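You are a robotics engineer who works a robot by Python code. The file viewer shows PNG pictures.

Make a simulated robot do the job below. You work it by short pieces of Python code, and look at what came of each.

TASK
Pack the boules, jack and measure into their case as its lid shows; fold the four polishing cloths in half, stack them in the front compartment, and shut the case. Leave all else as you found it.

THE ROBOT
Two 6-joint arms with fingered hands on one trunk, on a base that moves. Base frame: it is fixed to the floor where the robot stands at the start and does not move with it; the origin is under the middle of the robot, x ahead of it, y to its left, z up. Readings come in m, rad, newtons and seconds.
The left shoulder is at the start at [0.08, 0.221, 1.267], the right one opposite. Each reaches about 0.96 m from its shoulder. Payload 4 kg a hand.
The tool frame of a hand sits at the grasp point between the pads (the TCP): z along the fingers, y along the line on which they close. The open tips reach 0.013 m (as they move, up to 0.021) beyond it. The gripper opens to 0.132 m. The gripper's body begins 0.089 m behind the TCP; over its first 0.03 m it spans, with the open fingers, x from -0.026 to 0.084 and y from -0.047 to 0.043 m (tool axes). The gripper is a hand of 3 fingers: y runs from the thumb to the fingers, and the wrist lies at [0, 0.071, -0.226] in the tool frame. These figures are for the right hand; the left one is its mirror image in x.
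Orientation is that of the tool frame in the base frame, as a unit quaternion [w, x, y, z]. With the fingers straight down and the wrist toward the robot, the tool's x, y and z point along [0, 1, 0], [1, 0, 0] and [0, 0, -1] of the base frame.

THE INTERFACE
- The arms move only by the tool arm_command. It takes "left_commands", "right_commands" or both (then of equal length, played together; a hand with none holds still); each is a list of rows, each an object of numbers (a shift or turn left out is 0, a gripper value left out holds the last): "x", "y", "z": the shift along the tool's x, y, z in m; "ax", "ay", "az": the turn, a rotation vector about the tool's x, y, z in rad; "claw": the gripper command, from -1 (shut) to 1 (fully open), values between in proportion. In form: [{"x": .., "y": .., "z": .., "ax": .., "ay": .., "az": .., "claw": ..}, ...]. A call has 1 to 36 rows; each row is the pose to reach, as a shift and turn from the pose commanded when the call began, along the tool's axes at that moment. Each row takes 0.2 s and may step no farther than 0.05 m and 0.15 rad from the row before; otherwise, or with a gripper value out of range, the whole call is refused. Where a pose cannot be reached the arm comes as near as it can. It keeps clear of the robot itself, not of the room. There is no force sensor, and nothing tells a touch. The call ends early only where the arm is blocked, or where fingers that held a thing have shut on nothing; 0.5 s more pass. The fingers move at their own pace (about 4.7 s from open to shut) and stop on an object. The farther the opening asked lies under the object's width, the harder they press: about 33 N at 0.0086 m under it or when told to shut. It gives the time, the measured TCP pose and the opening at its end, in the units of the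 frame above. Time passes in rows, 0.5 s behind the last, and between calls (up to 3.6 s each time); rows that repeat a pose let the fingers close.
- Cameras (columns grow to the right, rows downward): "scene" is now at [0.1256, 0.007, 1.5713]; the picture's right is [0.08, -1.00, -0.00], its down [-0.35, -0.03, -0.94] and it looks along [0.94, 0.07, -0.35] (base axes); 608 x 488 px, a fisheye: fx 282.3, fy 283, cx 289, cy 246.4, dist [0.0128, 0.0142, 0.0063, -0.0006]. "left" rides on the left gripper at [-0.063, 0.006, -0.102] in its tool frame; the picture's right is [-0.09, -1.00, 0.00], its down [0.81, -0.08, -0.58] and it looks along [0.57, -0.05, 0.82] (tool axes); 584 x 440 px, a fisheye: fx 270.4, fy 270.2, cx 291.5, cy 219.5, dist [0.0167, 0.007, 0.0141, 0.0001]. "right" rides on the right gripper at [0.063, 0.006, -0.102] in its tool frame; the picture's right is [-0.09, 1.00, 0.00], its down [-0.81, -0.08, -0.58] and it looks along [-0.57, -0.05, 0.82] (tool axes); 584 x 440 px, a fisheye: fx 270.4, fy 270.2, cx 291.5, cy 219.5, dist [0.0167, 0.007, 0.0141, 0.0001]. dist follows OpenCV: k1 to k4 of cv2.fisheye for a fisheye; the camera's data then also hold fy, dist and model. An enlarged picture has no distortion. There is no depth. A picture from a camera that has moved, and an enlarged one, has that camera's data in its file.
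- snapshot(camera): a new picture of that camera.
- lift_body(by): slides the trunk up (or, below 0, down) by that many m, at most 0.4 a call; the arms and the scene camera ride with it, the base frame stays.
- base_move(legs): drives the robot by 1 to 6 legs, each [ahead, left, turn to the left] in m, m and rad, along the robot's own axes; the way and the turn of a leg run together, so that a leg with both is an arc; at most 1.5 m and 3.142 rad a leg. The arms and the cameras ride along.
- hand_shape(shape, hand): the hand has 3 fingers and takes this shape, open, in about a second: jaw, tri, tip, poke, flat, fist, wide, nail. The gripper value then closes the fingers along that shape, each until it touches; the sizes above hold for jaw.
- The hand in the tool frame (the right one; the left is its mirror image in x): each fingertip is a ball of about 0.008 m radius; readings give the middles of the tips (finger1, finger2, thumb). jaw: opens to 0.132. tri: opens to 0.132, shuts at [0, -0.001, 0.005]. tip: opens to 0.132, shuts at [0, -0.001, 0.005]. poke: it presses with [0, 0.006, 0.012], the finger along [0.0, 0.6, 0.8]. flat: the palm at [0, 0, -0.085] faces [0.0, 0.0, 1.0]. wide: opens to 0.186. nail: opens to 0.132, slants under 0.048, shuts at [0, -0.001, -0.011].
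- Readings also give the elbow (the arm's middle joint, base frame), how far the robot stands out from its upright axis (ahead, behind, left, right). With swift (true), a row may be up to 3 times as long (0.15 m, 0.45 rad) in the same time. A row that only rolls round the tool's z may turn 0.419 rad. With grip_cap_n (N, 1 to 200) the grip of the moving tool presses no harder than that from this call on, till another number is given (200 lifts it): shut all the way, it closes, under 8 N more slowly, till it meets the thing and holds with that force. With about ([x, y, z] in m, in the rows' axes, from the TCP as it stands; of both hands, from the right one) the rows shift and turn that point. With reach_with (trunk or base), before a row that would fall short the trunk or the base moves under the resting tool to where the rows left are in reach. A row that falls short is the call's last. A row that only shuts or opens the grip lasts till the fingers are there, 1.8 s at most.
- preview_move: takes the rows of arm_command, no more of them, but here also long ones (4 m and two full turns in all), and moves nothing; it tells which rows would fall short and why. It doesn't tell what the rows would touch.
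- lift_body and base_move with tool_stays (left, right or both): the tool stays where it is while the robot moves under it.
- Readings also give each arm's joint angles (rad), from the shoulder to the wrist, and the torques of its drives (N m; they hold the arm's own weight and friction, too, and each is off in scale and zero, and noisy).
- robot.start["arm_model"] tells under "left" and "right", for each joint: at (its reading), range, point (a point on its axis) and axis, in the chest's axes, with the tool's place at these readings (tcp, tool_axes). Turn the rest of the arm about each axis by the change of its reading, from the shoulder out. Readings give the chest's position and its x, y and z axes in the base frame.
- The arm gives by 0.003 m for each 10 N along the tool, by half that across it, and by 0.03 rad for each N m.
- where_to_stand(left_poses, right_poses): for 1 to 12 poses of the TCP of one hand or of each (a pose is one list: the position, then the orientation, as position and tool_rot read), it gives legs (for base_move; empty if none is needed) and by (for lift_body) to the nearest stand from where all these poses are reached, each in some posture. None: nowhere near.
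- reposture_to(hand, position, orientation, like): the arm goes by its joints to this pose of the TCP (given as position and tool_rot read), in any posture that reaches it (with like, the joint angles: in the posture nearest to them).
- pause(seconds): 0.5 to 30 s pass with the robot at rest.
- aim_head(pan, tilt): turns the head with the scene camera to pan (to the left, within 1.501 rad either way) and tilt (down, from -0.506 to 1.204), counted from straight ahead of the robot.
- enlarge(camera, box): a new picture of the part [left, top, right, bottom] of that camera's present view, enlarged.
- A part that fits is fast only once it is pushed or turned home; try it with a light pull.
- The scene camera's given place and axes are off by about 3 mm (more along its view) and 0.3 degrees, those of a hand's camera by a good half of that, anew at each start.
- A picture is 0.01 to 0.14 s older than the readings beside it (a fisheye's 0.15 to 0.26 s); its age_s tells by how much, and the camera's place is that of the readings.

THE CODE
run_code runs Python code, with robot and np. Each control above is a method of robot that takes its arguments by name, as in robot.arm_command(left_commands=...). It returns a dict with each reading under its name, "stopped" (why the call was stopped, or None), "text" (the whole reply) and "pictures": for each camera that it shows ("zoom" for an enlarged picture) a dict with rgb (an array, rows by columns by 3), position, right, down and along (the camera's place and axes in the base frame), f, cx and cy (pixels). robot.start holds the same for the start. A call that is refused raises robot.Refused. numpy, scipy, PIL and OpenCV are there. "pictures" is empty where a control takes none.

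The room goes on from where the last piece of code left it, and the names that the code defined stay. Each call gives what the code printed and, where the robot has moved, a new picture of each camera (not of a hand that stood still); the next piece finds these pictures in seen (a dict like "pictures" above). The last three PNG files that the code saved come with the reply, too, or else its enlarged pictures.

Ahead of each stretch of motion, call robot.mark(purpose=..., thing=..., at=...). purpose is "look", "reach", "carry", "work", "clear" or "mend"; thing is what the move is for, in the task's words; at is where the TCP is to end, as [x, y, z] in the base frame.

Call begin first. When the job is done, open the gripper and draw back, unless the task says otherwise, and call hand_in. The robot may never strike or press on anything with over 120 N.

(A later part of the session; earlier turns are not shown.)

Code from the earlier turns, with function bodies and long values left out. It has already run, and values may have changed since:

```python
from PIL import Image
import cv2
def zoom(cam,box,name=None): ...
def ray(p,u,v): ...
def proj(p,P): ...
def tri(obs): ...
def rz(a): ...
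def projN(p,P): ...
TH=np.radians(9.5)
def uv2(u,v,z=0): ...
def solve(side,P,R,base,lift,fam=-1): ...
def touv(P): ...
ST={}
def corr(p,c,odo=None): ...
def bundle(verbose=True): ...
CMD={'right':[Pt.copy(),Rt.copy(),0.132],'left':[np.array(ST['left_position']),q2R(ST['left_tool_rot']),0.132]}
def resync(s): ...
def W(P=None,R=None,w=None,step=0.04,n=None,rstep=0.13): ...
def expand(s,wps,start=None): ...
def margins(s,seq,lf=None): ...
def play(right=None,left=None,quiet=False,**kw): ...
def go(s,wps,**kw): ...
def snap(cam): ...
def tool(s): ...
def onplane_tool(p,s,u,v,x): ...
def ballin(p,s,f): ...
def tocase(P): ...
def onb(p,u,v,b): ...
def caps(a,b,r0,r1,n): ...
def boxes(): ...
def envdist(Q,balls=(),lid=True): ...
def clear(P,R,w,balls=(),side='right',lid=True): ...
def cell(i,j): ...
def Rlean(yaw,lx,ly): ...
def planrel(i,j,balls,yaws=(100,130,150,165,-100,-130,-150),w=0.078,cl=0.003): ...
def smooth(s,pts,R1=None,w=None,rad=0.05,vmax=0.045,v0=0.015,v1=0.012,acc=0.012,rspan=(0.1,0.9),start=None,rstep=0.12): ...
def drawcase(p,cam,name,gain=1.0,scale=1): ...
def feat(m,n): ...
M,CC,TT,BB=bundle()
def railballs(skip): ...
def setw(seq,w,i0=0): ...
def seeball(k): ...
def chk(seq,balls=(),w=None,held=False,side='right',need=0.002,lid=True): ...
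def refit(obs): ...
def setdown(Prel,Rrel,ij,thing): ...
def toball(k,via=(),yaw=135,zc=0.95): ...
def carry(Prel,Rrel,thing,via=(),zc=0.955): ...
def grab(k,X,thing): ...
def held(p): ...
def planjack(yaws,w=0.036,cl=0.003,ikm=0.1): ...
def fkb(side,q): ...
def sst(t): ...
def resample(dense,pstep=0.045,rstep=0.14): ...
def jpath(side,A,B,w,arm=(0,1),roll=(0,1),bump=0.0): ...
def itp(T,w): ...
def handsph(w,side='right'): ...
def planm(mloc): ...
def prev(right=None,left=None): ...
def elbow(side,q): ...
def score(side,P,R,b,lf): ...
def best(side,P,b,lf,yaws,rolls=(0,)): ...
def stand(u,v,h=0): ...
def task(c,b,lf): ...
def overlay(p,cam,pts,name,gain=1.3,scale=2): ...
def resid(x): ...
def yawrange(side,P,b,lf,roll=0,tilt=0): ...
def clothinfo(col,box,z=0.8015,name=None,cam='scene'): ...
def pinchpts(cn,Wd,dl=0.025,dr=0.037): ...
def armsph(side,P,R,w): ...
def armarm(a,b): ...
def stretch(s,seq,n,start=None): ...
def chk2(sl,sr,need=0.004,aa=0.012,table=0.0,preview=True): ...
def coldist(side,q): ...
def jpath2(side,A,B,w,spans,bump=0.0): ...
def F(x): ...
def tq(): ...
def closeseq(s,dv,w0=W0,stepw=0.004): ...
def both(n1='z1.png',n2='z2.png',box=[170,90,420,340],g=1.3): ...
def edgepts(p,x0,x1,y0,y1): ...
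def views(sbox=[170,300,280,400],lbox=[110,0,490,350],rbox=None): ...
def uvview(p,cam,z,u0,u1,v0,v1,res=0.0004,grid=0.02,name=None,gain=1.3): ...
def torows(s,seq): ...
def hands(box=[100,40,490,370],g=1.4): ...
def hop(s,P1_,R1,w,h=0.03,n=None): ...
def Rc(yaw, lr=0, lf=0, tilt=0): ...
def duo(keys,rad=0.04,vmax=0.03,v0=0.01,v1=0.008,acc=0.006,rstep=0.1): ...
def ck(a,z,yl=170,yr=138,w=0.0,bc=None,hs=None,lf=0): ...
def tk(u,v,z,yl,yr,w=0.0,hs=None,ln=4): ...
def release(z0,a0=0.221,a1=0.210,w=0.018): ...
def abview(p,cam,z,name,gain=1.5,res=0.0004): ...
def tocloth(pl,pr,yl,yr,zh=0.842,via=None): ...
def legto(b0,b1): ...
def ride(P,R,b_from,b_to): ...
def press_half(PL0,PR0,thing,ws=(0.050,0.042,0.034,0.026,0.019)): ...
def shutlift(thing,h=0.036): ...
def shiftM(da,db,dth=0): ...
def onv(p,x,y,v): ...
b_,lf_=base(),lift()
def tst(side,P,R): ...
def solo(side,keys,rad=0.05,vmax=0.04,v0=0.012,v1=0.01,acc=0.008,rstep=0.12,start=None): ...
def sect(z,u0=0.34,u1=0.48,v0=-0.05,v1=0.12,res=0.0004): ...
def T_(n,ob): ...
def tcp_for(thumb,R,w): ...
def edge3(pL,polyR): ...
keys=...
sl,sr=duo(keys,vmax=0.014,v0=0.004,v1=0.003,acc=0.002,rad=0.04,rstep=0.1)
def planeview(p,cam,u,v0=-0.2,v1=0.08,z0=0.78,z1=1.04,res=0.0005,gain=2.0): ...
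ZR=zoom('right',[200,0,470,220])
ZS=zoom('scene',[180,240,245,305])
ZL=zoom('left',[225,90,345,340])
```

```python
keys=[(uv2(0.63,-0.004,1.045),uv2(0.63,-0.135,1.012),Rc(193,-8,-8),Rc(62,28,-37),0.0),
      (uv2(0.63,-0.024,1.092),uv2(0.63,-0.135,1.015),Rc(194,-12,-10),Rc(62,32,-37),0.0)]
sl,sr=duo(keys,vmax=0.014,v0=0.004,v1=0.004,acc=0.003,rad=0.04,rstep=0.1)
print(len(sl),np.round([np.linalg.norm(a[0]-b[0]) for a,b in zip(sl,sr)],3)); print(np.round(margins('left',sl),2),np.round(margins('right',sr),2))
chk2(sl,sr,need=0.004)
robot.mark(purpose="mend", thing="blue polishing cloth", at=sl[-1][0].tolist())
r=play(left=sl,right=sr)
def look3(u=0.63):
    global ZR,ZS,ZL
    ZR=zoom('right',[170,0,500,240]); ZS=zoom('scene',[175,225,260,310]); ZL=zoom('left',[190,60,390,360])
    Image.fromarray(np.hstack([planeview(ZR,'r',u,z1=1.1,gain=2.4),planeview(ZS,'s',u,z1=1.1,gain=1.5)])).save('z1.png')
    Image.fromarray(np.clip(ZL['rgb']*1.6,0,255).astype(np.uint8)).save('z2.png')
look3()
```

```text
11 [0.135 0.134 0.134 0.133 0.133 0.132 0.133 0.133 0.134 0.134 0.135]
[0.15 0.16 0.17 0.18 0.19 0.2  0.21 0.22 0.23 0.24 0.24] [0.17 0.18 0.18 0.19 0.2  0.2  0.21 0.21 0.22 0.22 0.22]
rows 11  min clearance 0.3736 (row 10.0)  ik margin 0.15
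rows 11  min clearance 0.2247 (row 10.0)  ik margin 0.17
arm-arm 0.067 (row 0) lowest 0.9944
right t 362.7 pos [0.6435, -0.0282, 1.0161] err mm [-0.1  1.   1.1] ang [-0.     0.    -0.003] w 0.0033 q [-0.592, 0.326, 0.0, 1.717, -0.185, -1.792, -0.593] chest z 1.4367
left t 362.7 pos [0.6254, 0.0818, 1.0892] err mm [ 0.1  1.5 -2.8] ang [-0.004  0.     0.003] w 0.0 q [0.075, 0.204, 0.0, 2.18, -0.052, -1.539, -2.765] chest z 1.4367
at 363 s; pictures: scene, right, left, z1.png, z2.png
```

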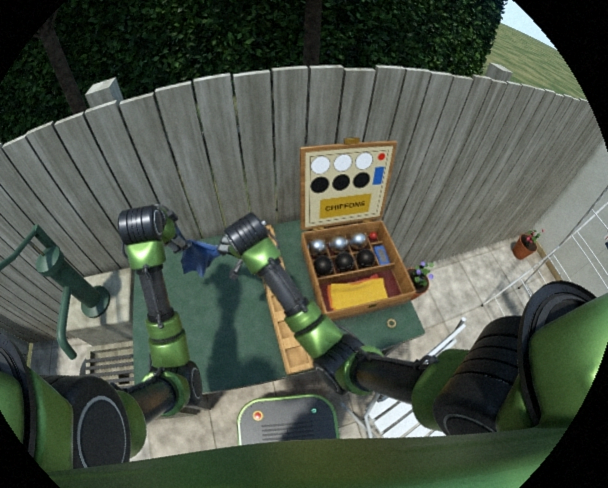

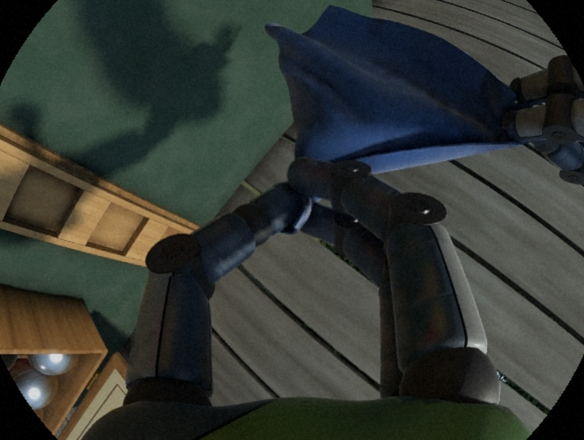

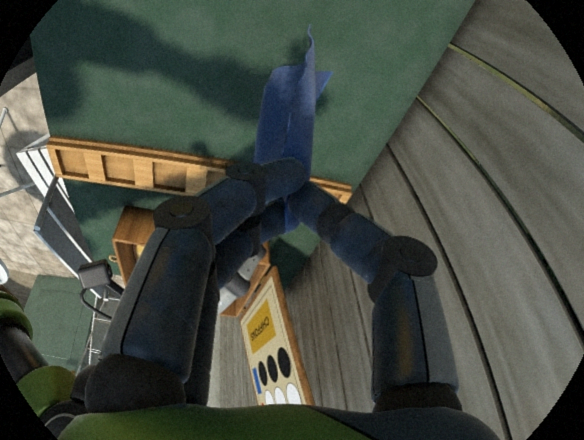

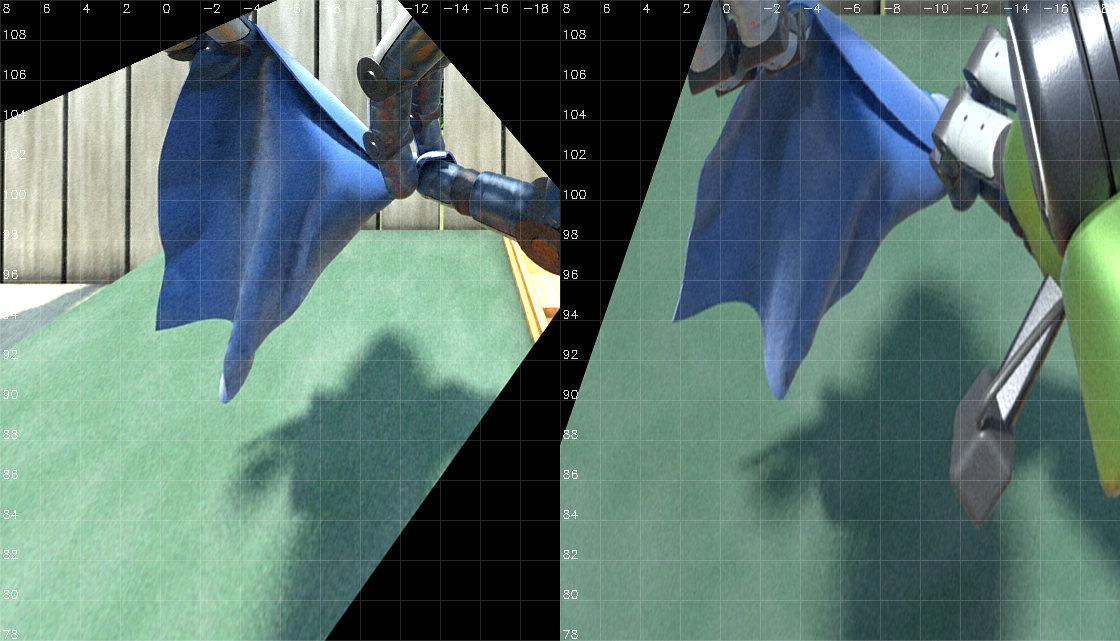

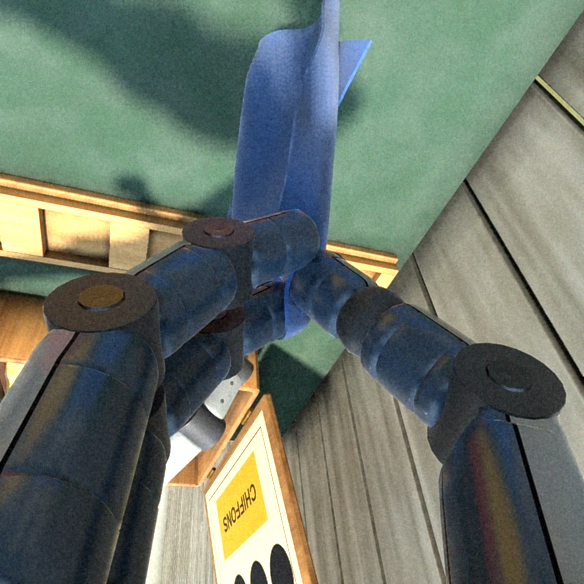

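```python
P,R,_=CMD['right']
sr=[(P,R,0.04)]+solo('right',[(P-R[:,2]*0.05+uv2(0,-0.04,0),R,0.05)],vmax=0.02,start=(P,R,0.04))
chk2([tuple(CMD['left'])],sr,need=0.004)
robot.mark(purpose="mend", thing="blue polishing cloth", at=sr[-1][0].tolist())
r=play(right=sr); look3()
Image.fromarray(np.clip(ZS['rgb']*1.4,0,255).astype(np.uint8)).save('z3.png')
```

```text
rows 6  min clearance 0.3736 (row 0.0)  ik margin 0.24
rows 6  min clearance 0.1835 (row 5.0)  ik margin 0.09
arm-arm 0.061 (row 0) lowest 0.9847
right t 365.7 pos [0.6253, -0.0978, 1.0477] err mm [-0.9 -0.2 -0.2] ang [ 0.     0.002 -0.002] w 0.0486 q [-0.483, 0.236, 0.0, 1.95, -0.161, -1.916, -0.714] chest z 1.4367
at 367 s; pictures: scene, right, z1.png, z2.png, z3.png
```

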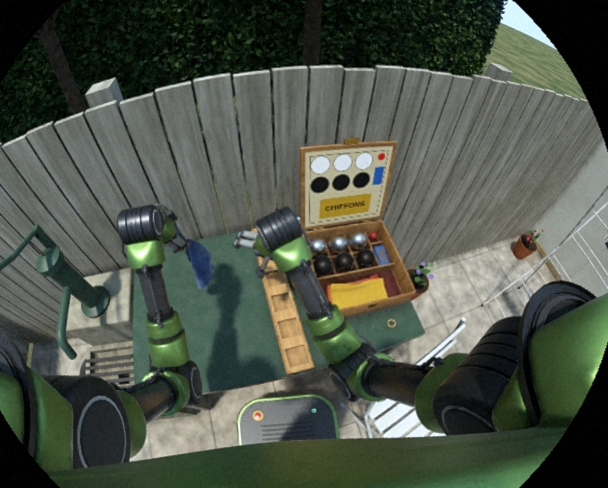

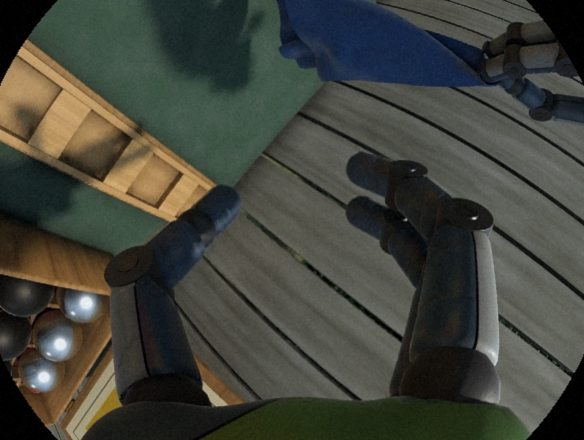

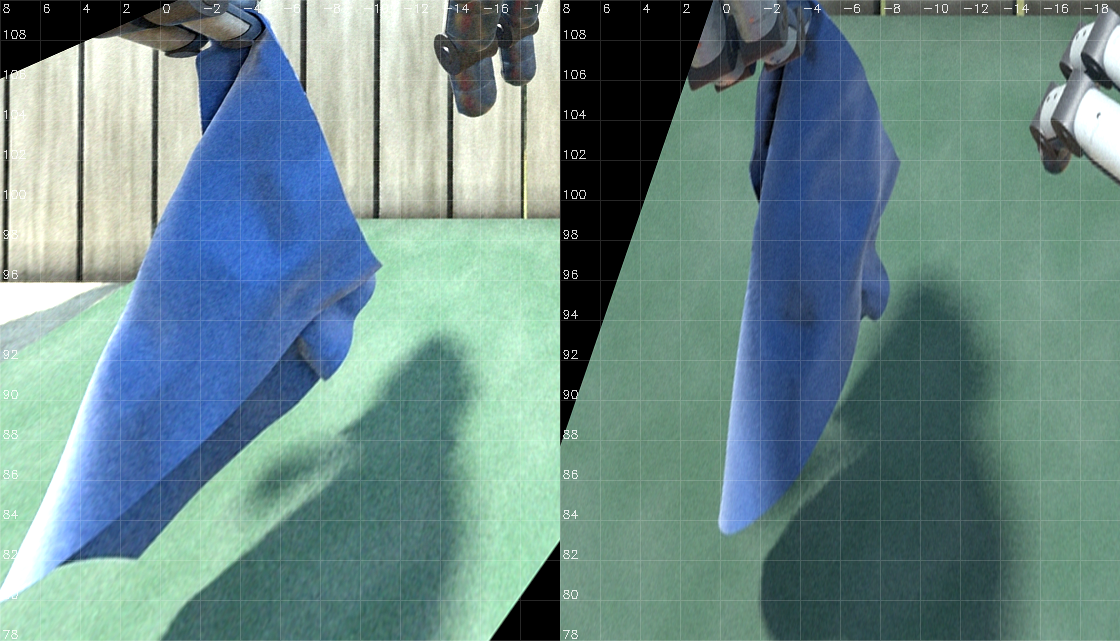

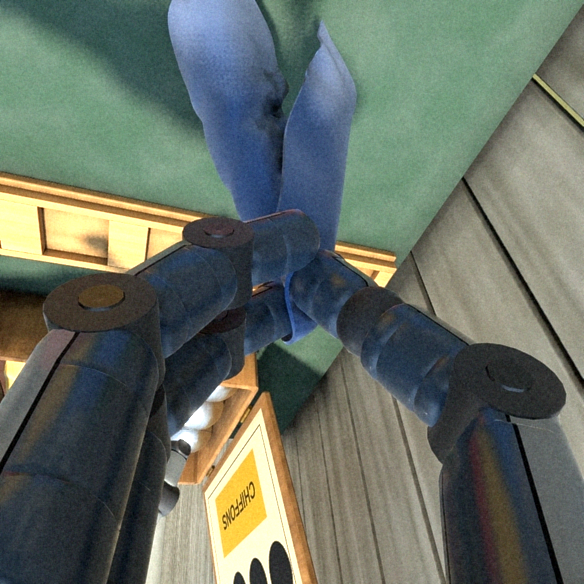

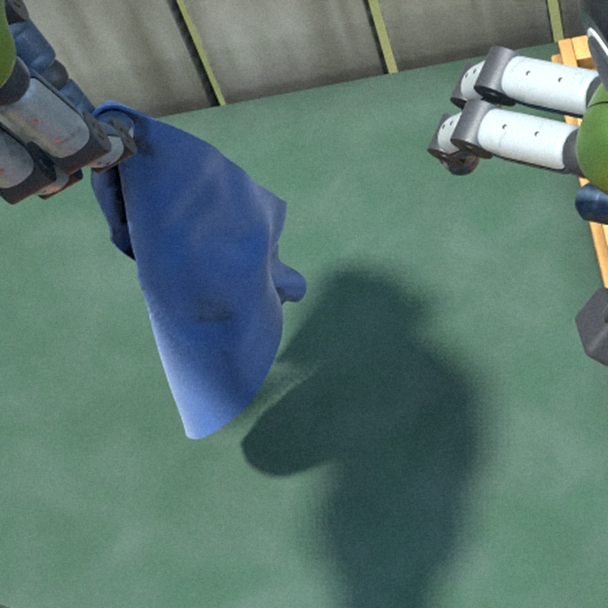

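```python
ZR=zoom('right',[255,0,385,100]); ZL=zoom('left',[225,0,345,170]); ZS=zoom('scene',[182,235,222,292])
Image.fromarray(np.clip(ZR['rgb']*2.8,0,255).astype(np.uint8)).save('z1.png')
Image.fromarray(np.clip(ZL['rgb']*1.7,0,255).astype(np.uint8)).save('z2.png')
Image.fromarray(np.clip(ZS['rgb']*1.7,0,255).astype(np.uint8)).save('z3.png')
```

```text
at 371 s; pictures: z1.png, z2.png, z3.png
```

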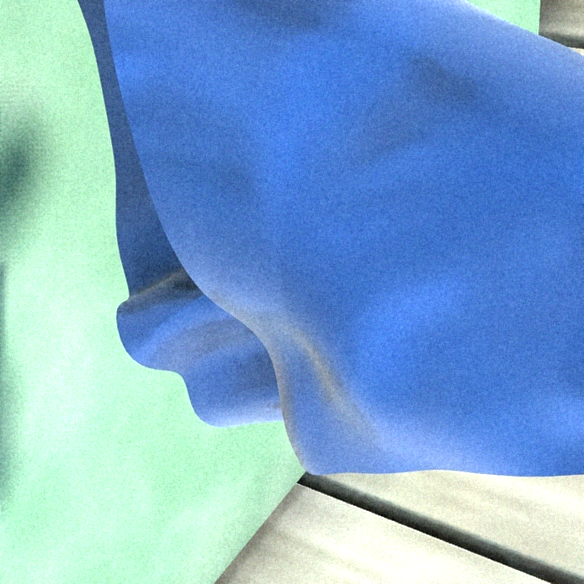

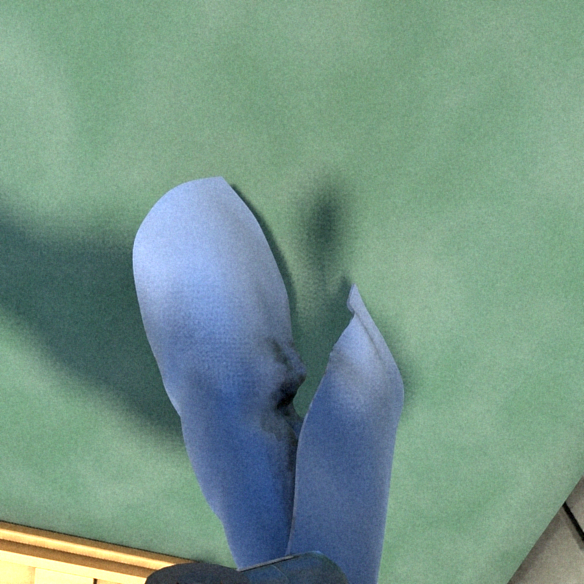

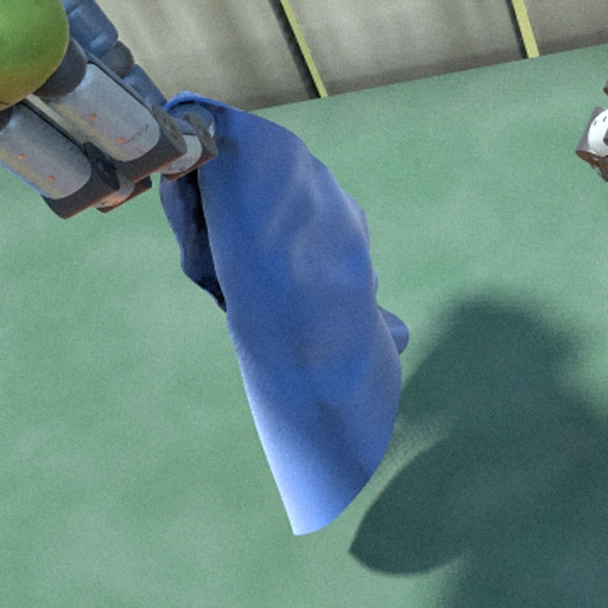

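```python
A=[]
for k in range(3):
    ZR=zoom('right',[245,0,425,120]); ZL=zoom('left',[225,0,345,170]); ZS=zoom('scene',[178,232,228,297])
    A.append(np.hstack([np.clip(z['rgb'][:584,:584]*g,0,255).astype(np.uint8) for z,g in((ZR,2.6),(ZL,1.7),(ZS,1.7))]))
    print(ZR.get('age_s'))
Image.fromarray(A[0]).save('z1.png'); Image.fromarray(A[2]).save('z2.png')
```

```text
0.19
0.19
0.19
at 371 s; pictures: z1.png, z2.png
```

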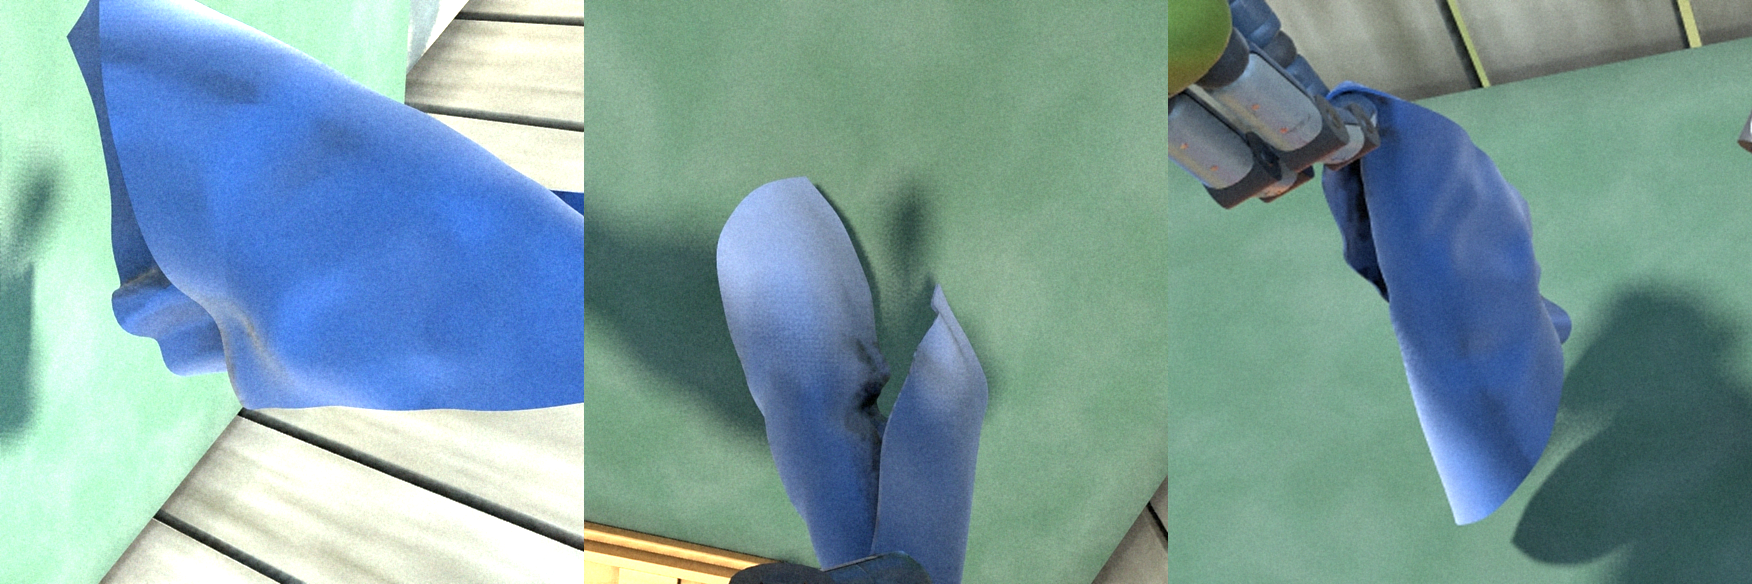

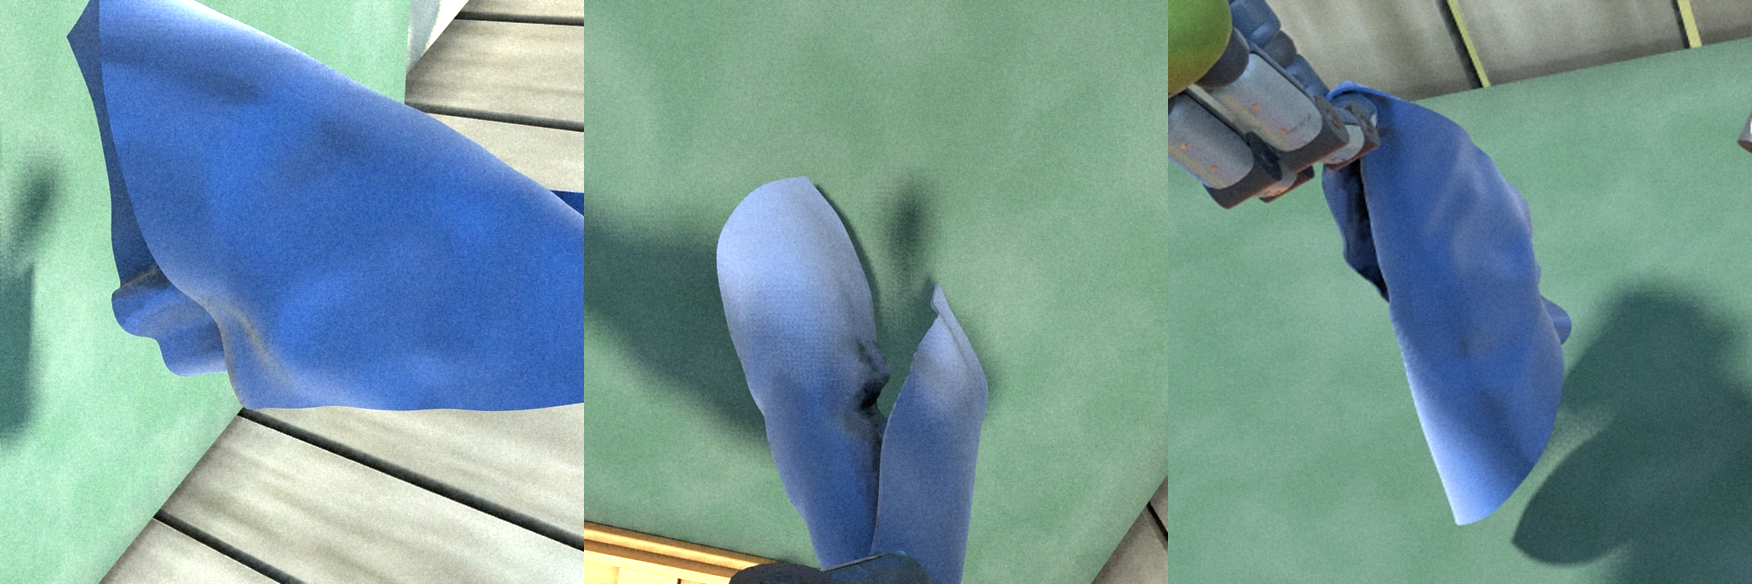

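```python
cR=corr(ZR,CC['r']); cL=corr(ZL,CC['l']); cS=corr(ZS,CC['s']); PLp=CMD['left'][0]
pts={'R':(cR,dict(r1=(68,37),r2=(100,2),kink=(245,409),l1=(114,300),l2=(173,373),r3=(160,268))),'L':(cL,dict(n1=(223,177),n2=(135,250),f1=(350,282),f2=(403,392),d=(290,395),k=(180,415))),'S':(cS,dict(s1=(292,523),lump=(402,322),s2=(390,390),s3=(220,300),s4=(178,262),s5=(362,222)))}
import itertools
for (c1,(p1,d1)),(c2,(p2,d2)) in itertools.combinations(pts.items(),2):
    for n1,x1 in d1.items():
        for n2,x2 in d2.items():
            X,e=tri([(p1,*x1),(p2,*x2)])
            if e[0]<0.002 and 0.79<X[2]<1.1 and np.linalg.norm(X-PLp)<0.28: print(c1,n1,c2,n2,touv(X).round(3),e[0],'d',np.linalg.norm(X-PLp).round(3))
print(touv(PLp),touv(cL['position']),touv(cR['position']))
Image.fromarray(np.clip(zoom('scene',[170,225,270,325])['rgb']*1.4,0,255).astype(np.uint8)).save('z1.png')
Image.fromarray(np.clip(zoom('right',[330,0,560,150])['rgb']*2.6,0,255).astype(np.uint8)).save('z2.png')
Image.fromarray(np.clip(zoom('left',[235,150,345,280])['rgb']*2.2,0,255).astype(np.uint8)).save('z3.png')
```

```text
R r1 L n1 [ 0.614 -0.008  0.838] 0.0006 d 0.255
R l1 L d [ 0.656 -0.062  0.889] 0.0018 d 0.209
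R l2 L f2 [ 0.701 -0.046  0.89 ] 0.0016 d 0.215
R r3 L d [ 0.65  -0.052  0.908] 0.0006 d 0.188
R r1 S s1 [ 0.617 -0.005  0.834] 0.0004 d 0.259
R r2 S s1 [ 0.603 -0.011  0.862] 0.001 d 0.232
L n1 S s1 [ 0.613 -0.007  0.842] 0.0003 d 0.251
L d S s4 [ 0.63  -0.011  1.01 ] 0.0013 d 0.083
L k S s2 [ 0.611 -0.065  0.927] 0.0016 d 0.171
[ 0.63  -0.024  1.092] [0.5939 0.0571 1.1724] [ 0.4945 -0.2128  1.1005]
at 371 s; pictures: z1.png, z2.png, z3.png
```

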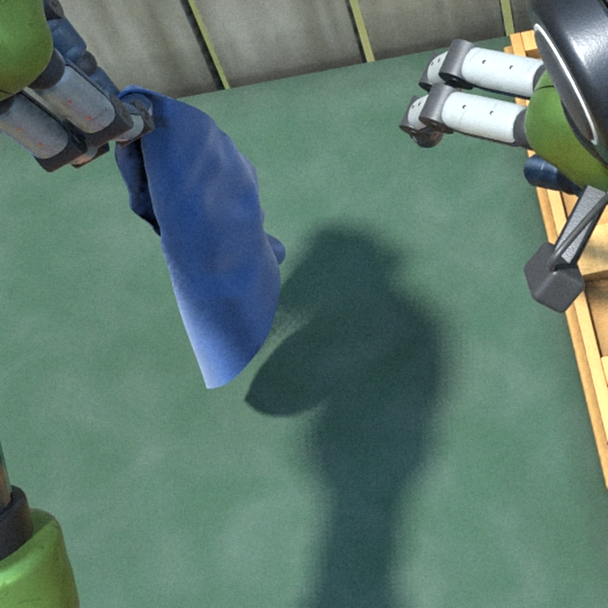

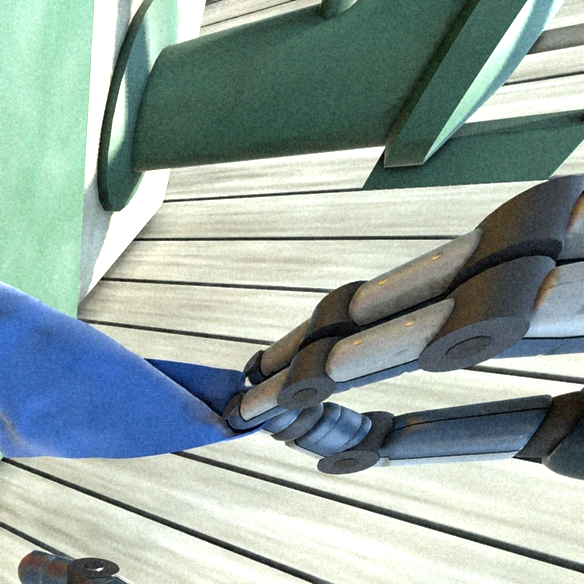

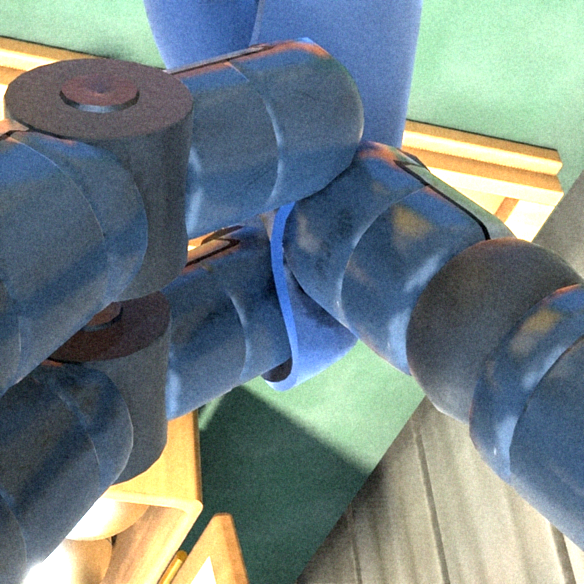

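```python
PL_,RL_,_=CMD['left']
for d in(0,45,90,120,150,180):
    R=Rc(194+d,-12,-10); print(d,tst('left',PL_,R))
C=uv2(0.635,-0.03,0.92); res=[]
for yaw in(20,45,70,95,120,150,180):
  for ln,lf in((45,-25),(55,-30),(35,-45),(60,-10),(50,-45)):
    R=Rc(yaw,ln,lf); P=C-R[:,2]*0.11+[0,0,-0.01]
    m=tst('right',P,R); cam=P+R@[0.063,0.006,-0.102]
    res.append((m[0],yaw,ln,lf,touv(P).round(2).tolist(),touv(cam).round(2).tolist(),m[1]))
for x in res:
    if x[0]>0.2: print(x)
```

```text
0 (np.float64(0.24), [0.08, 0.2, 0.0, 2.19, -0.06, -1.54, -2.76], np.float64(0.277))
45 (np.float64(0.12), [-0.02, 0.3, 0.0, 2.09, -0.5, -1.88, -2.14], np.float64(0.306))
90 (np.float64(-0.32), [-0.01, 0.43, 0.0, 1.91, -0.65, -2.33, -1.58], np.float64(0.347))
120 (np.float64(-0.59), [0.03, 0.5, 0.0, 1.81, -0.51, -2.6, -1.09], np.float64(0.37))
150 (np.float64(-0.76), [0.1, 0.53, 0.0, 1.74, 0.05, -2.76, -0.24], np.float64(0.383))
180 (np.float64(-0.67), [0.17, 0.52, 0.0, 1.73, 0.77, -2.68, 0.76], np.float64(0.384))
(np.float64(0.28), 20, 55, -30, [0.59, -0.12, 0.96], [0.52, -0.16, 1.05], [-0.39, 0.25, 0.0, 1.51, 0.68, -1.72, -0.24])
(np.float64(0.39), 20, 35, -45, [0.56, -0.09, 0.97], [0.47, -0.08, 1.05], [-0.66, 0.14, 0.0, 1.77, 0.24, -1.62, 0.11])
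(np.float64(0.56), 20, 50, -45, [0.57, -0.11, 0.95], [0.47, -0.13, 1.02], [-0.5, 0.08, 0.0, 1.69, 0.52, -1.45, -0.16])
(np.float64(0.37), 45, 55, -30, [0.59, -0.12, 0.96], [0.5, -0.16, 1.03], [-0.44, 0.22, 0.0, 1.59, 0.42, -1.64, -0.53])
(np.float64(0.39), 45, 35, -45, [0.56, -0.09, 0.97], [0.46, -0.09, 1.02], [-0.73, 0.14, 0.0, 1.78, -0.06, -1.61, -0.17])
(np.float64(0.63), 45, 50, -45, [0.57, -0.11, 0.95], [0.46, -0.13, 1.0], [-0.57, 0.05, 0.0, 1.74, 0.22, -1.37, -0.38])
(np.float64(0.3), 70, 45, -25, [0.59, -0.11, 0.98], [0.5, -0.15, 1.04], [-0.56, 0.28, 0.0, 1.65, 0.04, -1.71, -0.75])
(np.float64(0.54), 70, 55, -30, [0.59, -0.12, 0.96], [0.49, -0.17, 1.0], [-0.49, 0.16, 0.0, 1.67, 0.19, -1.47, -0.81])
(np.float64(0.49), 70, 35, -45, [0.56, -0.09, 0.97], [0.45, -0.1, 1.0], [-0.8, 0.11, 0.0, 1.78, -0.35, -1.52, -0.44])
(np.float64(0.3), 70, 60, -10, [0.62, -0.12, 0.96], [0.55, -0.19, 1.03], [-0.37, 0.43, 0.0, 1.32, 0.39, -1.7, -1.0])
(np.float64(0.78), 70, 50, -45, [0.57, -0.11, 0.95], [0.45, -0.14, 0.98], [-0.64, 0.02, 0.0, 1.77, -0.07, -1.23, -0.58])
(np.float64(0.52), 95, 45, -25, [0.59, -0.11, 0.98], [0.5, -0.16, 1.02], [-0.6, 0.22, 0.0, 1.71, -0.14, -1.49, -1.05])
(np.float64(0.78), 95, 55, -30, [0.59, -0.12, 0.96], [0.49, -0.18, 0.98], [-0.53, 0.1, 0.0, 1.72, -0.0, -1.23, -1.06])
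(np.float64(0.65), 95, 35, -45, [0.56, -0.09, 0.97], [0.45, -0.12, 0.98], [-0.86, 0.07, 0.0, 1.78, -0.61, -1.36, -0.67])
(np.float64(0.53), 95, 60, -10, [0.62, -0.12, 0.96], [0.54, -0.21, 1.0], [-0.39, 0.35, 0.0, 1.44, 0.27, -1.48, -1.31])
(np.float64(0.79), 95, 50, -45, [0.57, -0.11, 0.95], [0.46, -0.16, 0.95], [-0.7, -0.03, 0.0, 1.77, -0.36, -1.03, -0.73])
(np.float64(0.8), 120, 45, -25, [0.59, -0.11, 0.98], [0.51, -0.18, 1.0], [-0.62, 0.15, 0.0, 1.76, -0.26, -1.2, -1.34])
(np.float64(0.83), 120, 55, -30, [0.59, -0.12, 0.96], [0.5, -0.2, 0.96], [-0.56, 0.04, 0.0, 1.74, -0.14, -0.92, -1.31])
(np.float64(0.8), 120, 35, -45, [0.56, -0.09, 0.97], [0.46, -0.15, 0.97], [-0.88, 0.03, 0.0, 1.76, -0.85, -1.13, -0.88])
(np.float64(0.81), 120, 60, -10, [0.62, -0.12, 0.96], [0.55, -0.22, 0.98], [-0.4, 0.27, 0.0, 1.52, 0.24, -1.2, -1.63])
(np.float64(0.82), 120, 50, -45, [0.57, -0.11, 0.95], [0.47, -0.18, 0.94], [-0.73, -0.06, 0.0, 1.74, -0.66, -0.79, -0.84])
(np.float64(0.8), 150, 45, -25, [0.59, -0.11, 0.98], [0.53, -0.21, 0.99], [-0.61, 0.07, 0.0, 1.77, -0.28, -0.8, -1.72])
(np.float64(0.86), 150, 55, -30, [0.59, -0.12, 0.96], [0.52, -0.22, 0.95], [-0.56, -0.02, 0.0, 1.71, -0.19, -0.5, -1.67])
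(np.float64(0.83), 150, 35, -45, [0.56, -0.09, 0.97], [0.48, -0.17, 0.97], [-0.88, -0.03, 0.0, 1.74, -1.12, -0.8, -1.07])
(np.float64(0.88), 150, 60, -10, [0.62, -0.12, 0.96], [0.57, -0.24, 0.96], [-0.39, 0.19, 0.0, 1.54, 0.37, -0.83, -2.12])
(np.float64(0.89), 150, 50, -45, [0.57, -0.11, 0.95], [0.49, -0.2, 0.93], [-0.73, -0.1, 0.0, 1.68, -1.16, -0.47, -0.79])
(np.float64(0.57), 180, 45, -25, [0.59, -0.11, 0.98], [0.56, -0.22, 1.0], [-0.56, 0.03, 0.0, 1.74, 0.07, -0.43, -2.43])
(np.float64(0.85), 180, 35, -45, [0.56, -0.09, 0.97], [0.5, -0.19, 0.99], [-0.82, -0.08, 0.0, 1.71, -1.44, -0.42, -1.17])
(np.float64(0.52), 180, 50, -45, [0.57, -0.11, 0.95], [0.52, -0.22, 0.95], [-0.67, -0.11, 0.0, 1.6, -2.34, -0.26, -0.05])
at 371 s; pictures: none, as the robot has not moved
```

```python
for yaw,ln,lf in((120,60,0),(120,65,10),(100,60,5),(140,60,10)):
    print(yaw,ln,lf,tst('right',uv2(0.68,-0.15,0.935),Rc(yaw,ln,lf)),touv(uv2(0.68,-0.15,0.935)+Rc(yaw,ln,lf)@[0.063,0.006,-0.102]).round(3))
Rv=Rc(125,60,8); Pv=uv2(0.68,-0.15,0.935)
sr=solo('right',[(Pv,Rv,0.06)],vmax=0.025,rstep=0.13)
print(len(sr),np.round(margins('right',sr),2)); chk2([tuple(CMD['left'])],sr,need=0.01)
robot.mark(purpose="mend", thing="blue polishing cloth", at=Pv.tolist())
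r=play(right=sr)
ZR=zoom('right',[130,40,470,380]); Image.fromarray(np.clip(ZR['rgb']*1.7,0,255).astype(np.uint8)).save('z1.png')
ZL=zoom('left',[225,0,345,170]); Image.fromarray(np.clip(ZL['rgb']*1.7,0,255).astype(np.uint8)).save('z2.png')
```

```text
120 60 0 (np.float64(0.82), [-0.31, 0.54, 0.0, 1.04, 0.36, -1.19, -1.82], np.float64(0.354)) [ 0.622 -0.251  0.963]
120 65 10 (np.float64(0.7), [-0.27, 0.69, 0.0, 0.74, 0.51, -1.22, -1.95], np.float64(0.397)) [ 0.635 -0.258  0.961]
100 60 5 (np.float64(0.61), [-0.31, 0.71, 0.0, 0.77, 0.35, -1.4, -1.6], np.float64(0.398)) [ 0.624 -0.243  0.986]
140 60 10 (np.float64(0.79), [-0.29, 0.6, 0.0, 0.91, 0.52, -1.1, -2.21], np.float64(0.374)) [ 0.646 -0.264  0.953]
9 [0.18 0.27 0.35 0.43 0.51 0.58 0.65 0.73 0.79]
rows 9  min clearance 0.3736 (row 0.0)  ik margin 0.24
rows 9  min clearance 0.0749 (row 8.0)  ik margin 0.18
arm-arm 0.107 (row 2) lowest 0.8957
right t 373.0 pos [0.6954, -0.0363, 0.9347] err mm [-0.  -0.6 -0.3] ang [0.004 0.002 0.004] w 0.0591 q [-0.291, 0.62, 0.0, 0.915, 0.412, -1.23, -1.946] chest z 1.4367
at 374 s; pictures: scene, right, z1.png, z2.png
```

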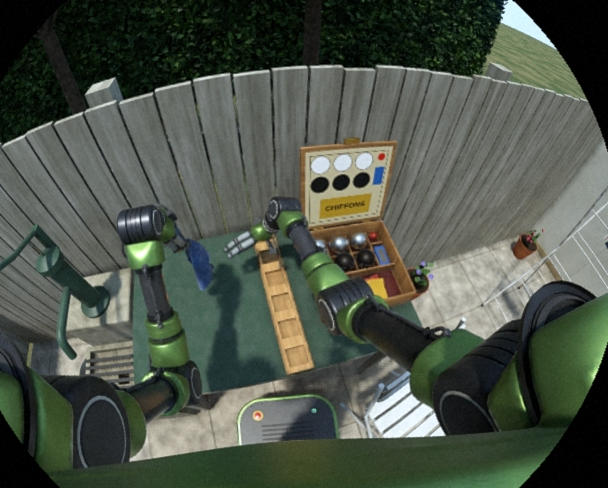

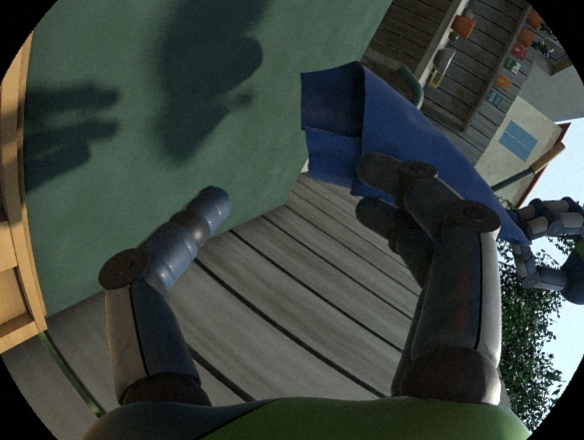

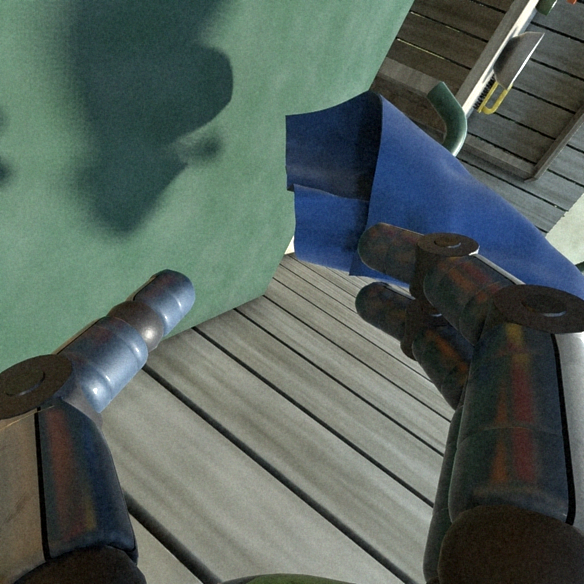

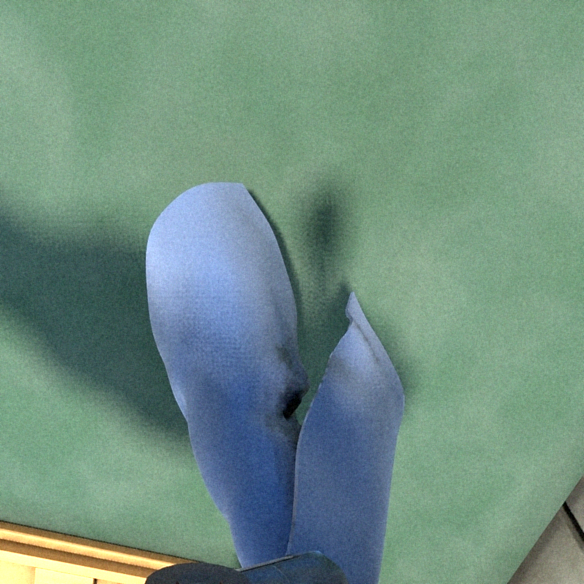

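```python
ZR=zoom('right',[285,50,435,215]); Image.fromarray(np.clip(ZR['rgb']*2.6,0,255).astype(np.uint8)).save('z1.png')
ZS=zoom('scene',[178,232,228,297]); Image.fromarray(np.clip(ZS['rgb']*1.7,0,255).astype(np.uint8)).save('z2.png')
ZR3=zoom('right',[380,100,560,280]); Image.fromarray(np.clip(ZR3['rgb']*2.4,0,255).astype(np.uint8)).save('z3.png')
```

```text
at 374 s; pictures: z1.png, z2.png, z3.png
```

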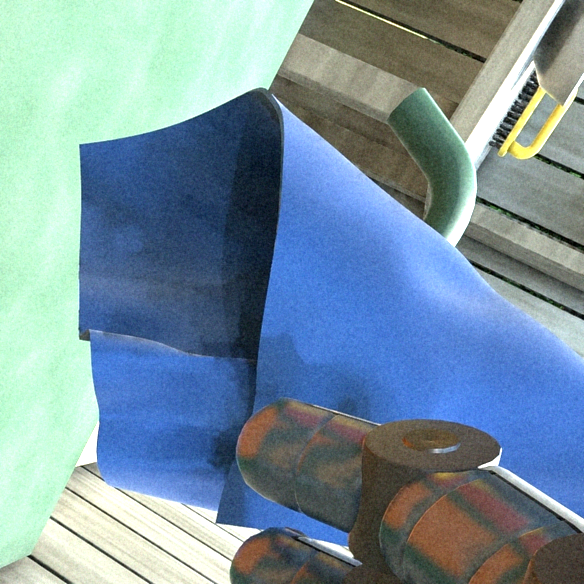

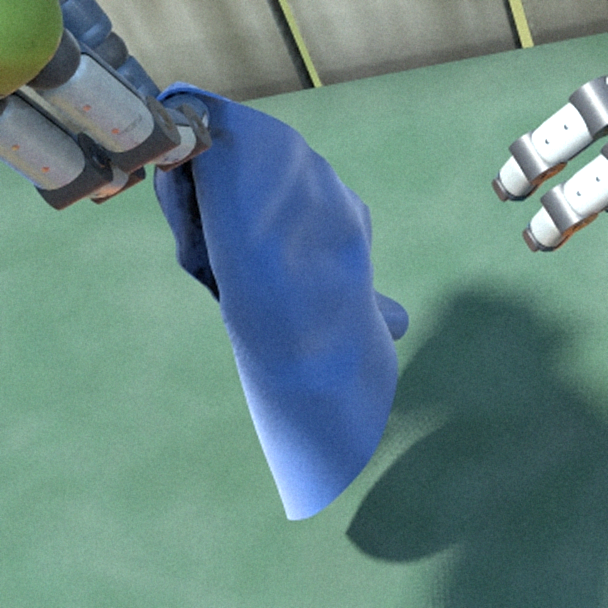

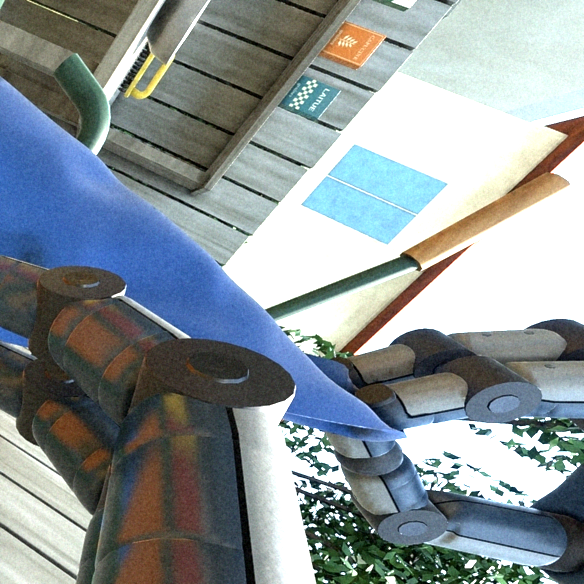

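```python
cR_old=cR; cR=corr(ZR,CC['r']); cS=corr(ZS,CC['s']); cL=corr(ZL,CC['l']); PLp=np.array(ST['left_position'])
def T2(n,ob):
    X,e=tri(ob); print(n,touv(X).round(4),e,'d',np.linalg.norm(X-PLp).round(3)); return X
T2('C1 old',[(cR,218,522),(cR_old,245,409)]); T2('C1 s',[(cR,218,522),(cS,370,210)])
T2('Cb',[(cR,80,145),(cS,290,519)]); T2('lobe',[(cR,100,480),(cS,405,322)]); T2('lobe b',[(cR,90,330),(cS,400,338)])
for q in[(218,522),(240,440),(258,350),(275,240),(280,130),(330,532),(100,480),(90,330),(80,338)]:
    o,d=ray(cR,*q); print(q)
    for t in(0.16,0.18,0.20,0.22,0.24): X=o+d*t; print('   ',t,touv(X).round(3),np.linalg.norm(X-PLp).round(3),np.round(proj(cS,X)),np.round(proj(cL,X)),np.round(proj(cR_old,X)))
```

```text
C1 old [ 0.685  -0.0629  0.9461] [0.0017, 0.0017] d 0.161
C1 s [ 0.6835 -0.0679  0.9459] [0.001, 0.001] d 0.162
Cb [ 0.6171 -0.005   0.8377] [0.0004, 0.0004] d 0.255
lobe [ 0.6754 -0.0702  0.9052] [0.0157, 0.0157] d 0.198
lobe b [ 0.6583 -0.0653  0.891 ] [0.0005, 0.0005] d 0.207
(218, 522)
    0.16 [ 0.674 -0.103  0.949] 0.17 [460. 210.] [314. 571.] [176. 464.]
    0.18 [ 0.679 -0.083  0.947] 0.165 [410. 213.] [341. 534.] [208. 433.]
    0.2 [ 0.684 -0.064  0.945] 0.162 [360. 216.] [370. 493.] [238. 403.]
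    0.22 [ 0.688 -0.045  0.943] 0.161 [311. 219.] [401. 448.] [266. 375.]
    0.24 [ 0.693 -0.025  0.941] 0.163 [261. 221.] [436. 399.] [294. 348.]
(240, 440)
    0.16 [ 0.658 -0.1    0.943] 0.17 [460. 252.] [278. 551.] [157. 419.]
    0.18 [ 0.661 -0.08   0.941] 0.164 [410. 260.] [299. 508.] [189. 381.]
    0.2 [ 0.663 -0.061  0.938] 0.162 [360. 268.] [322. 463.] [219. 344.]
    0.22 [ 0.666 -0.041  0.936] 0.161 [310. 276.] [347. 413.] [249. 309.]
    0.24 [ 0.669 -0.021  0.933] 0.163 [260. 284.] [374. 358.] [277. 276.]
(258, 350)
    0.16 [ 0.642 -0.1    0.937] 0.173 [467. 296.] [239. 531.] [130. 371.]
    0.18 [ 0.642 -0.08   0.934] 0.168 [417. 309.] [253. 486.] [161. 325.]
    0.2 [ 0.643 -0.06   0.931] 0.166 [367. 323.] [269. 436.] [191. 281.]
    0.22 [ 0.644 -0.04   0.927] 0.166 [318. 336.] [286. 382.] [220. 238.]
    0.24 [ 0.644 -0.021  0.924] 0.168 [268. 350.] [305. 322.] [248. 196.]
(275, 240)
    0.16 [ 0.624 -0.101  0.93 ] 0.18 [480. 343.] [195. 514.] [ 90. 316.]
    0.18 [ 0.622 -0.082  0.926] 0.177 [432. 363.] [201. 466.] [119. 261.]
    0.2 [ 0.62  -0.062  0.921] 0.175 [384. 383.] [209. 413.] [147. 206.]
    0.22 [ 0.619 -0.043  0.917] 0.176 [335. 402.] [217. 355.] [175. 152.]
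    0.24 [ 0.617 -0.023  0.913] 0.179 [287. 422.] [225. 291.] [202.  99.]
(280, 130)
    0.16 [ 0.609 -0.105  0.922] 0.19 [498. 385.] [157. 502.] [ 43. 269.]
    0.18 [ 0.605 -0.086  0.917] 0.188 [452. 410.] [157. 453.] [ 68. 204.]
    0.2 [ 0.602 -0.067  0.912] 0.188 [407. 434.] [157. 398.] [ 92. 139.]
    0.22 [ 0.598 -0.048  0.906] 0.19 [361. 459.] [157. 339.] [117.  75.]
    0.24 [ 0.595 -0.029  0.901] 0.194 [314. 484.] [157. 275.] [141.  10.]
(330, 532)
    0.16 [ 0.665 -0.1    0.968] 0.15 [445. 203.] [298. 593.] [217. 457.]
    0.18 [ 0.668 -0.08   0.969] 0.141 [392. 205.] [324. 556.] [256. 422.]
    0.2 [ 0.672 -0.061  0.97 ] 0.135 [338. 207.] [353. 515.] [293. 389.]
    0.22 [ 0.675 -0.041  0.97 ] 0.131 [285. 209.] [385. 469.] [329. 356.]
    0.24 [ 0.679 -0.021  0.971] 0.13 [231. 211.] [422. 418.] [364. 325.]
(100, 480)
    0.16 [ 0.678 -0.108  0.923] 0.195 [486. 234.] [313. 548.] [121. 461.]
    0.18 [ 0.684 -0.09   0.918] 0.193 [440. 239.] [337. 509.] [145. 432.]
    0.2 [ 0.689 -0.071  0.913] 0.194 [395. 245.] [363. 469.] [169. 404.]
    0.22 [ 0.694 -0.052  0.908] 0.196 [351. 250.] [391. 426.] [191. 377.]
    0.24 [ 0.699 -0.034  0.903] 0.201 [307. 256.] [420. 380.] [211. 353.]
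(90, 330)
    0.16 [ 0.653 -0.109  0.907] 0.205 [501. 307.] [257. 514.] [ 65. 394.]
    0.18 [ 0.655 -0.09   0.9  ] 0.205 [458. 321.] [272. 471.] [ 86. 355.]
    0.2 [ 0.657 -0.071  0.893] 0.206 [415. 336.] [289. 425.] [106. 319.]
    0.22 [ 0.659 -0.053  0.886] 0.21 [372. 350.] [306. 377.] [125. 284.]
    0.24 [ 0.661 -0.034  0.879] 0.215 [330. 364.] [324. 326.] [144. 251.]
(80, 338)
    0.16 [ 0.655 -0.109  0.906] 0.206 [503. 303.] [261. 515.] [ 64. 400.]
    0.18 [ 0.658 -0.091  0.899] 0.206 [459. 317.] [277. 472.] [ 85. 362.]
    0.2 [ 0.66  -0.072  0.892] 0.208 [417. 331.] [294. 427.] [105. 327.]
    0.22 [ 0.662 -0.054  0.885] 0.212 [374. 345.] [312. 380.] [124. 293.]
    0.24 [ 0.665 -0.035  0.877] 0.217 [332. 358.] [331. 330.] [142. 260.]
at 374 s; pictures: none, as the robot has not moved
```

```python
for q in[(352,293),(346,318),(325,365),(300,430),(294,500),(402,400)]:
    o,d=ray(cL,*q); print(q)
    for t in(0.16,0.19,0.22,0.25,0.28): X=o+d*t; print('   ',t,touv(X).round(3),np.linalg.norm(X-PLp).round(3),np.round(proj(cS,X)),np.round(proj(cR,X)))
print(ST['trunk travel left (down, up)'])
PL_,RL_,_=CMD['left']
for lf in(lf_,lf_+0.1,lf_+0.2):
  for u,v in((0.63,-0.024),(0.52,0.02)):
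    o=[]
    for d in(60,90,120):
        for R in(rz(np.radians(d))@RL_,Rc(194+d,-25,-30)):
            q,m=solve('left',uv2(u,v,1.085),R,b_,lf); o.append(round(m,2))
    print(round(lf,2),u,v,o)
```

```text
(352, 293)
    0.16 [0.632 0.018 1.022] 0.08 [ 80. 261.] [581. 470.]
    0.19 [0.639 0.011 0.994] 0.104 [128. 283.] [481. 446.]
    0.22 [0.646 0.003 0.966] 0.13 [172. 303.] [383. 422.]
    0.25 [ 0.653 -0.004  0.937] 0.157 [214. 322.] [288. 398.]
    0.28 [ 0.66  -0.012  0.909] 0.185 [253. 340.] [195. 375.]
(346, 318)
    0.16 [0.632 0.014 1.023] 0.077 [ 92. 256.] [587. 475.]
    0.19 [0.639 0.005 0.995] 0.101 [141. 277.] [486. 450.]
    0.22 [ 0.646 -0.003  0.967] 0.127 [187. 297.] [387. 426.]
    0.25 [ 0.653 -0.011  0.939] 0.155 [230. 315.] [290. 403.]
    0.28 [ 0.661 -0.019  0.911] 0.183 [271. 333.] [195. 380.]
(325, 365)
    0.16 [0.63  0.004 1.026] 0.071 [117. 250.] [607. 478.]
    0.19 [ 0.637 -0.005  0.998] 0.095 [170. 270.] [505. 453.]
    0.22 [ 0.644 -0.015  0.971] 0.122 [219. 289.] [403. 428.]
    0.25 [ 0.651 -0.025  0.943] 0.15 [266. 307.] [301. 403.]
    0.28 [ 0.658 -0.035  0.916] 0.178 [309. 324.] [199. 378.]
(300, 430)
    0.16 [ 0.629 -0.008  1.031] 0.063 [150. 239.] [641. 486.]
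    0.19 [ 0.635 -0.021  1.004] 0.088 [208. 258.] [537. 461.]
    0.22 [ 0.642 -0.033  0.977] 0.115 [263. 275.] [432. 435.]
    0.25 [ 0.648 -0.045  0.951] 0.144 [314. 292.] [324. 409.]
    0.28 [ 0.655 -0.057  0.924] 0.173 [362. 307.] [213. 382.]
(294, 500)
    0.16 [ 0.631 -0.021  1.038] 0.054 [181. 214.] [677. 514.]
    0.19 [ 0.638 -0.036  1.013] 0.081 [244. 230.] [573. 493.]
    0.22 [ 0.645 -0.05   0.987] 0.109 [303. 244.] [464. 471.]
    0.25 [ 0.652 -0.065  0.962] 0.138 [359. 258.] [350. 448.]
    0.28 [ 0.659 -0.08   0.937] 0.168 [411. 270.] [230. 423.]
(402, 400)
    0.16 [0.648 0.004 1.031] 0.068 [111. 202.] [582. 537.]
    0.19 [ 0.658 -0.005  1.005] 0.093 [162. 215.] [478. 524.]
    0.22 [ 0.668 -0.015  0.978] 0.12 [211. 227.] [376. 510.]
    0.25 [ 0.678 -0.025  0.952] 0.148 [256. 239.] [275. 497.]
    0.28 [ 0.688 -0.035  0.925] 0.177 [298. 250.] [175. 484.]
[-0.689, 0.151]
0.17 0.63 -0.024 [np.float64(0.09), np.float64(0.32), np.float64(-0.22), np.float64(-0.04), np.float64(-0.54), np.float64(-0.32)]
0.17 0.52 0.02 [np.float64(0.04), np.float64(0.02), np.float64(-0.27), np.float64(-0.08), np.float64(-0.58), np.float64(-0.4)]
0.27 0.63 -0.024 [np.float64(0.27), np.float64(0.5), np.float64(-0.09), np.float64(0.25), np.float64(-0.4), np.float64(-0.04)]
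0.27 0.52 0.02 [np.float64(0.26), np.float64(0.23), np.float64(-0.13), np.float64(0.26), np.float64(-0.47), np.float64(-0.06)]
0.37 0.63 -0.024 [np.float64(0.46), np.float64(0.74), np.float64(0.09), np.float64(0.53), np.float64(-0.2), np.float64(0.25)]
0.37 0.52 0.02 [np.float64(0.47), np.float64(0.49), np.float64(0.05), np.float64(0.5), np.float64(-0.28), np.float64(0.25)]
at 374 s; pictures: none, as the robot has not moved
```

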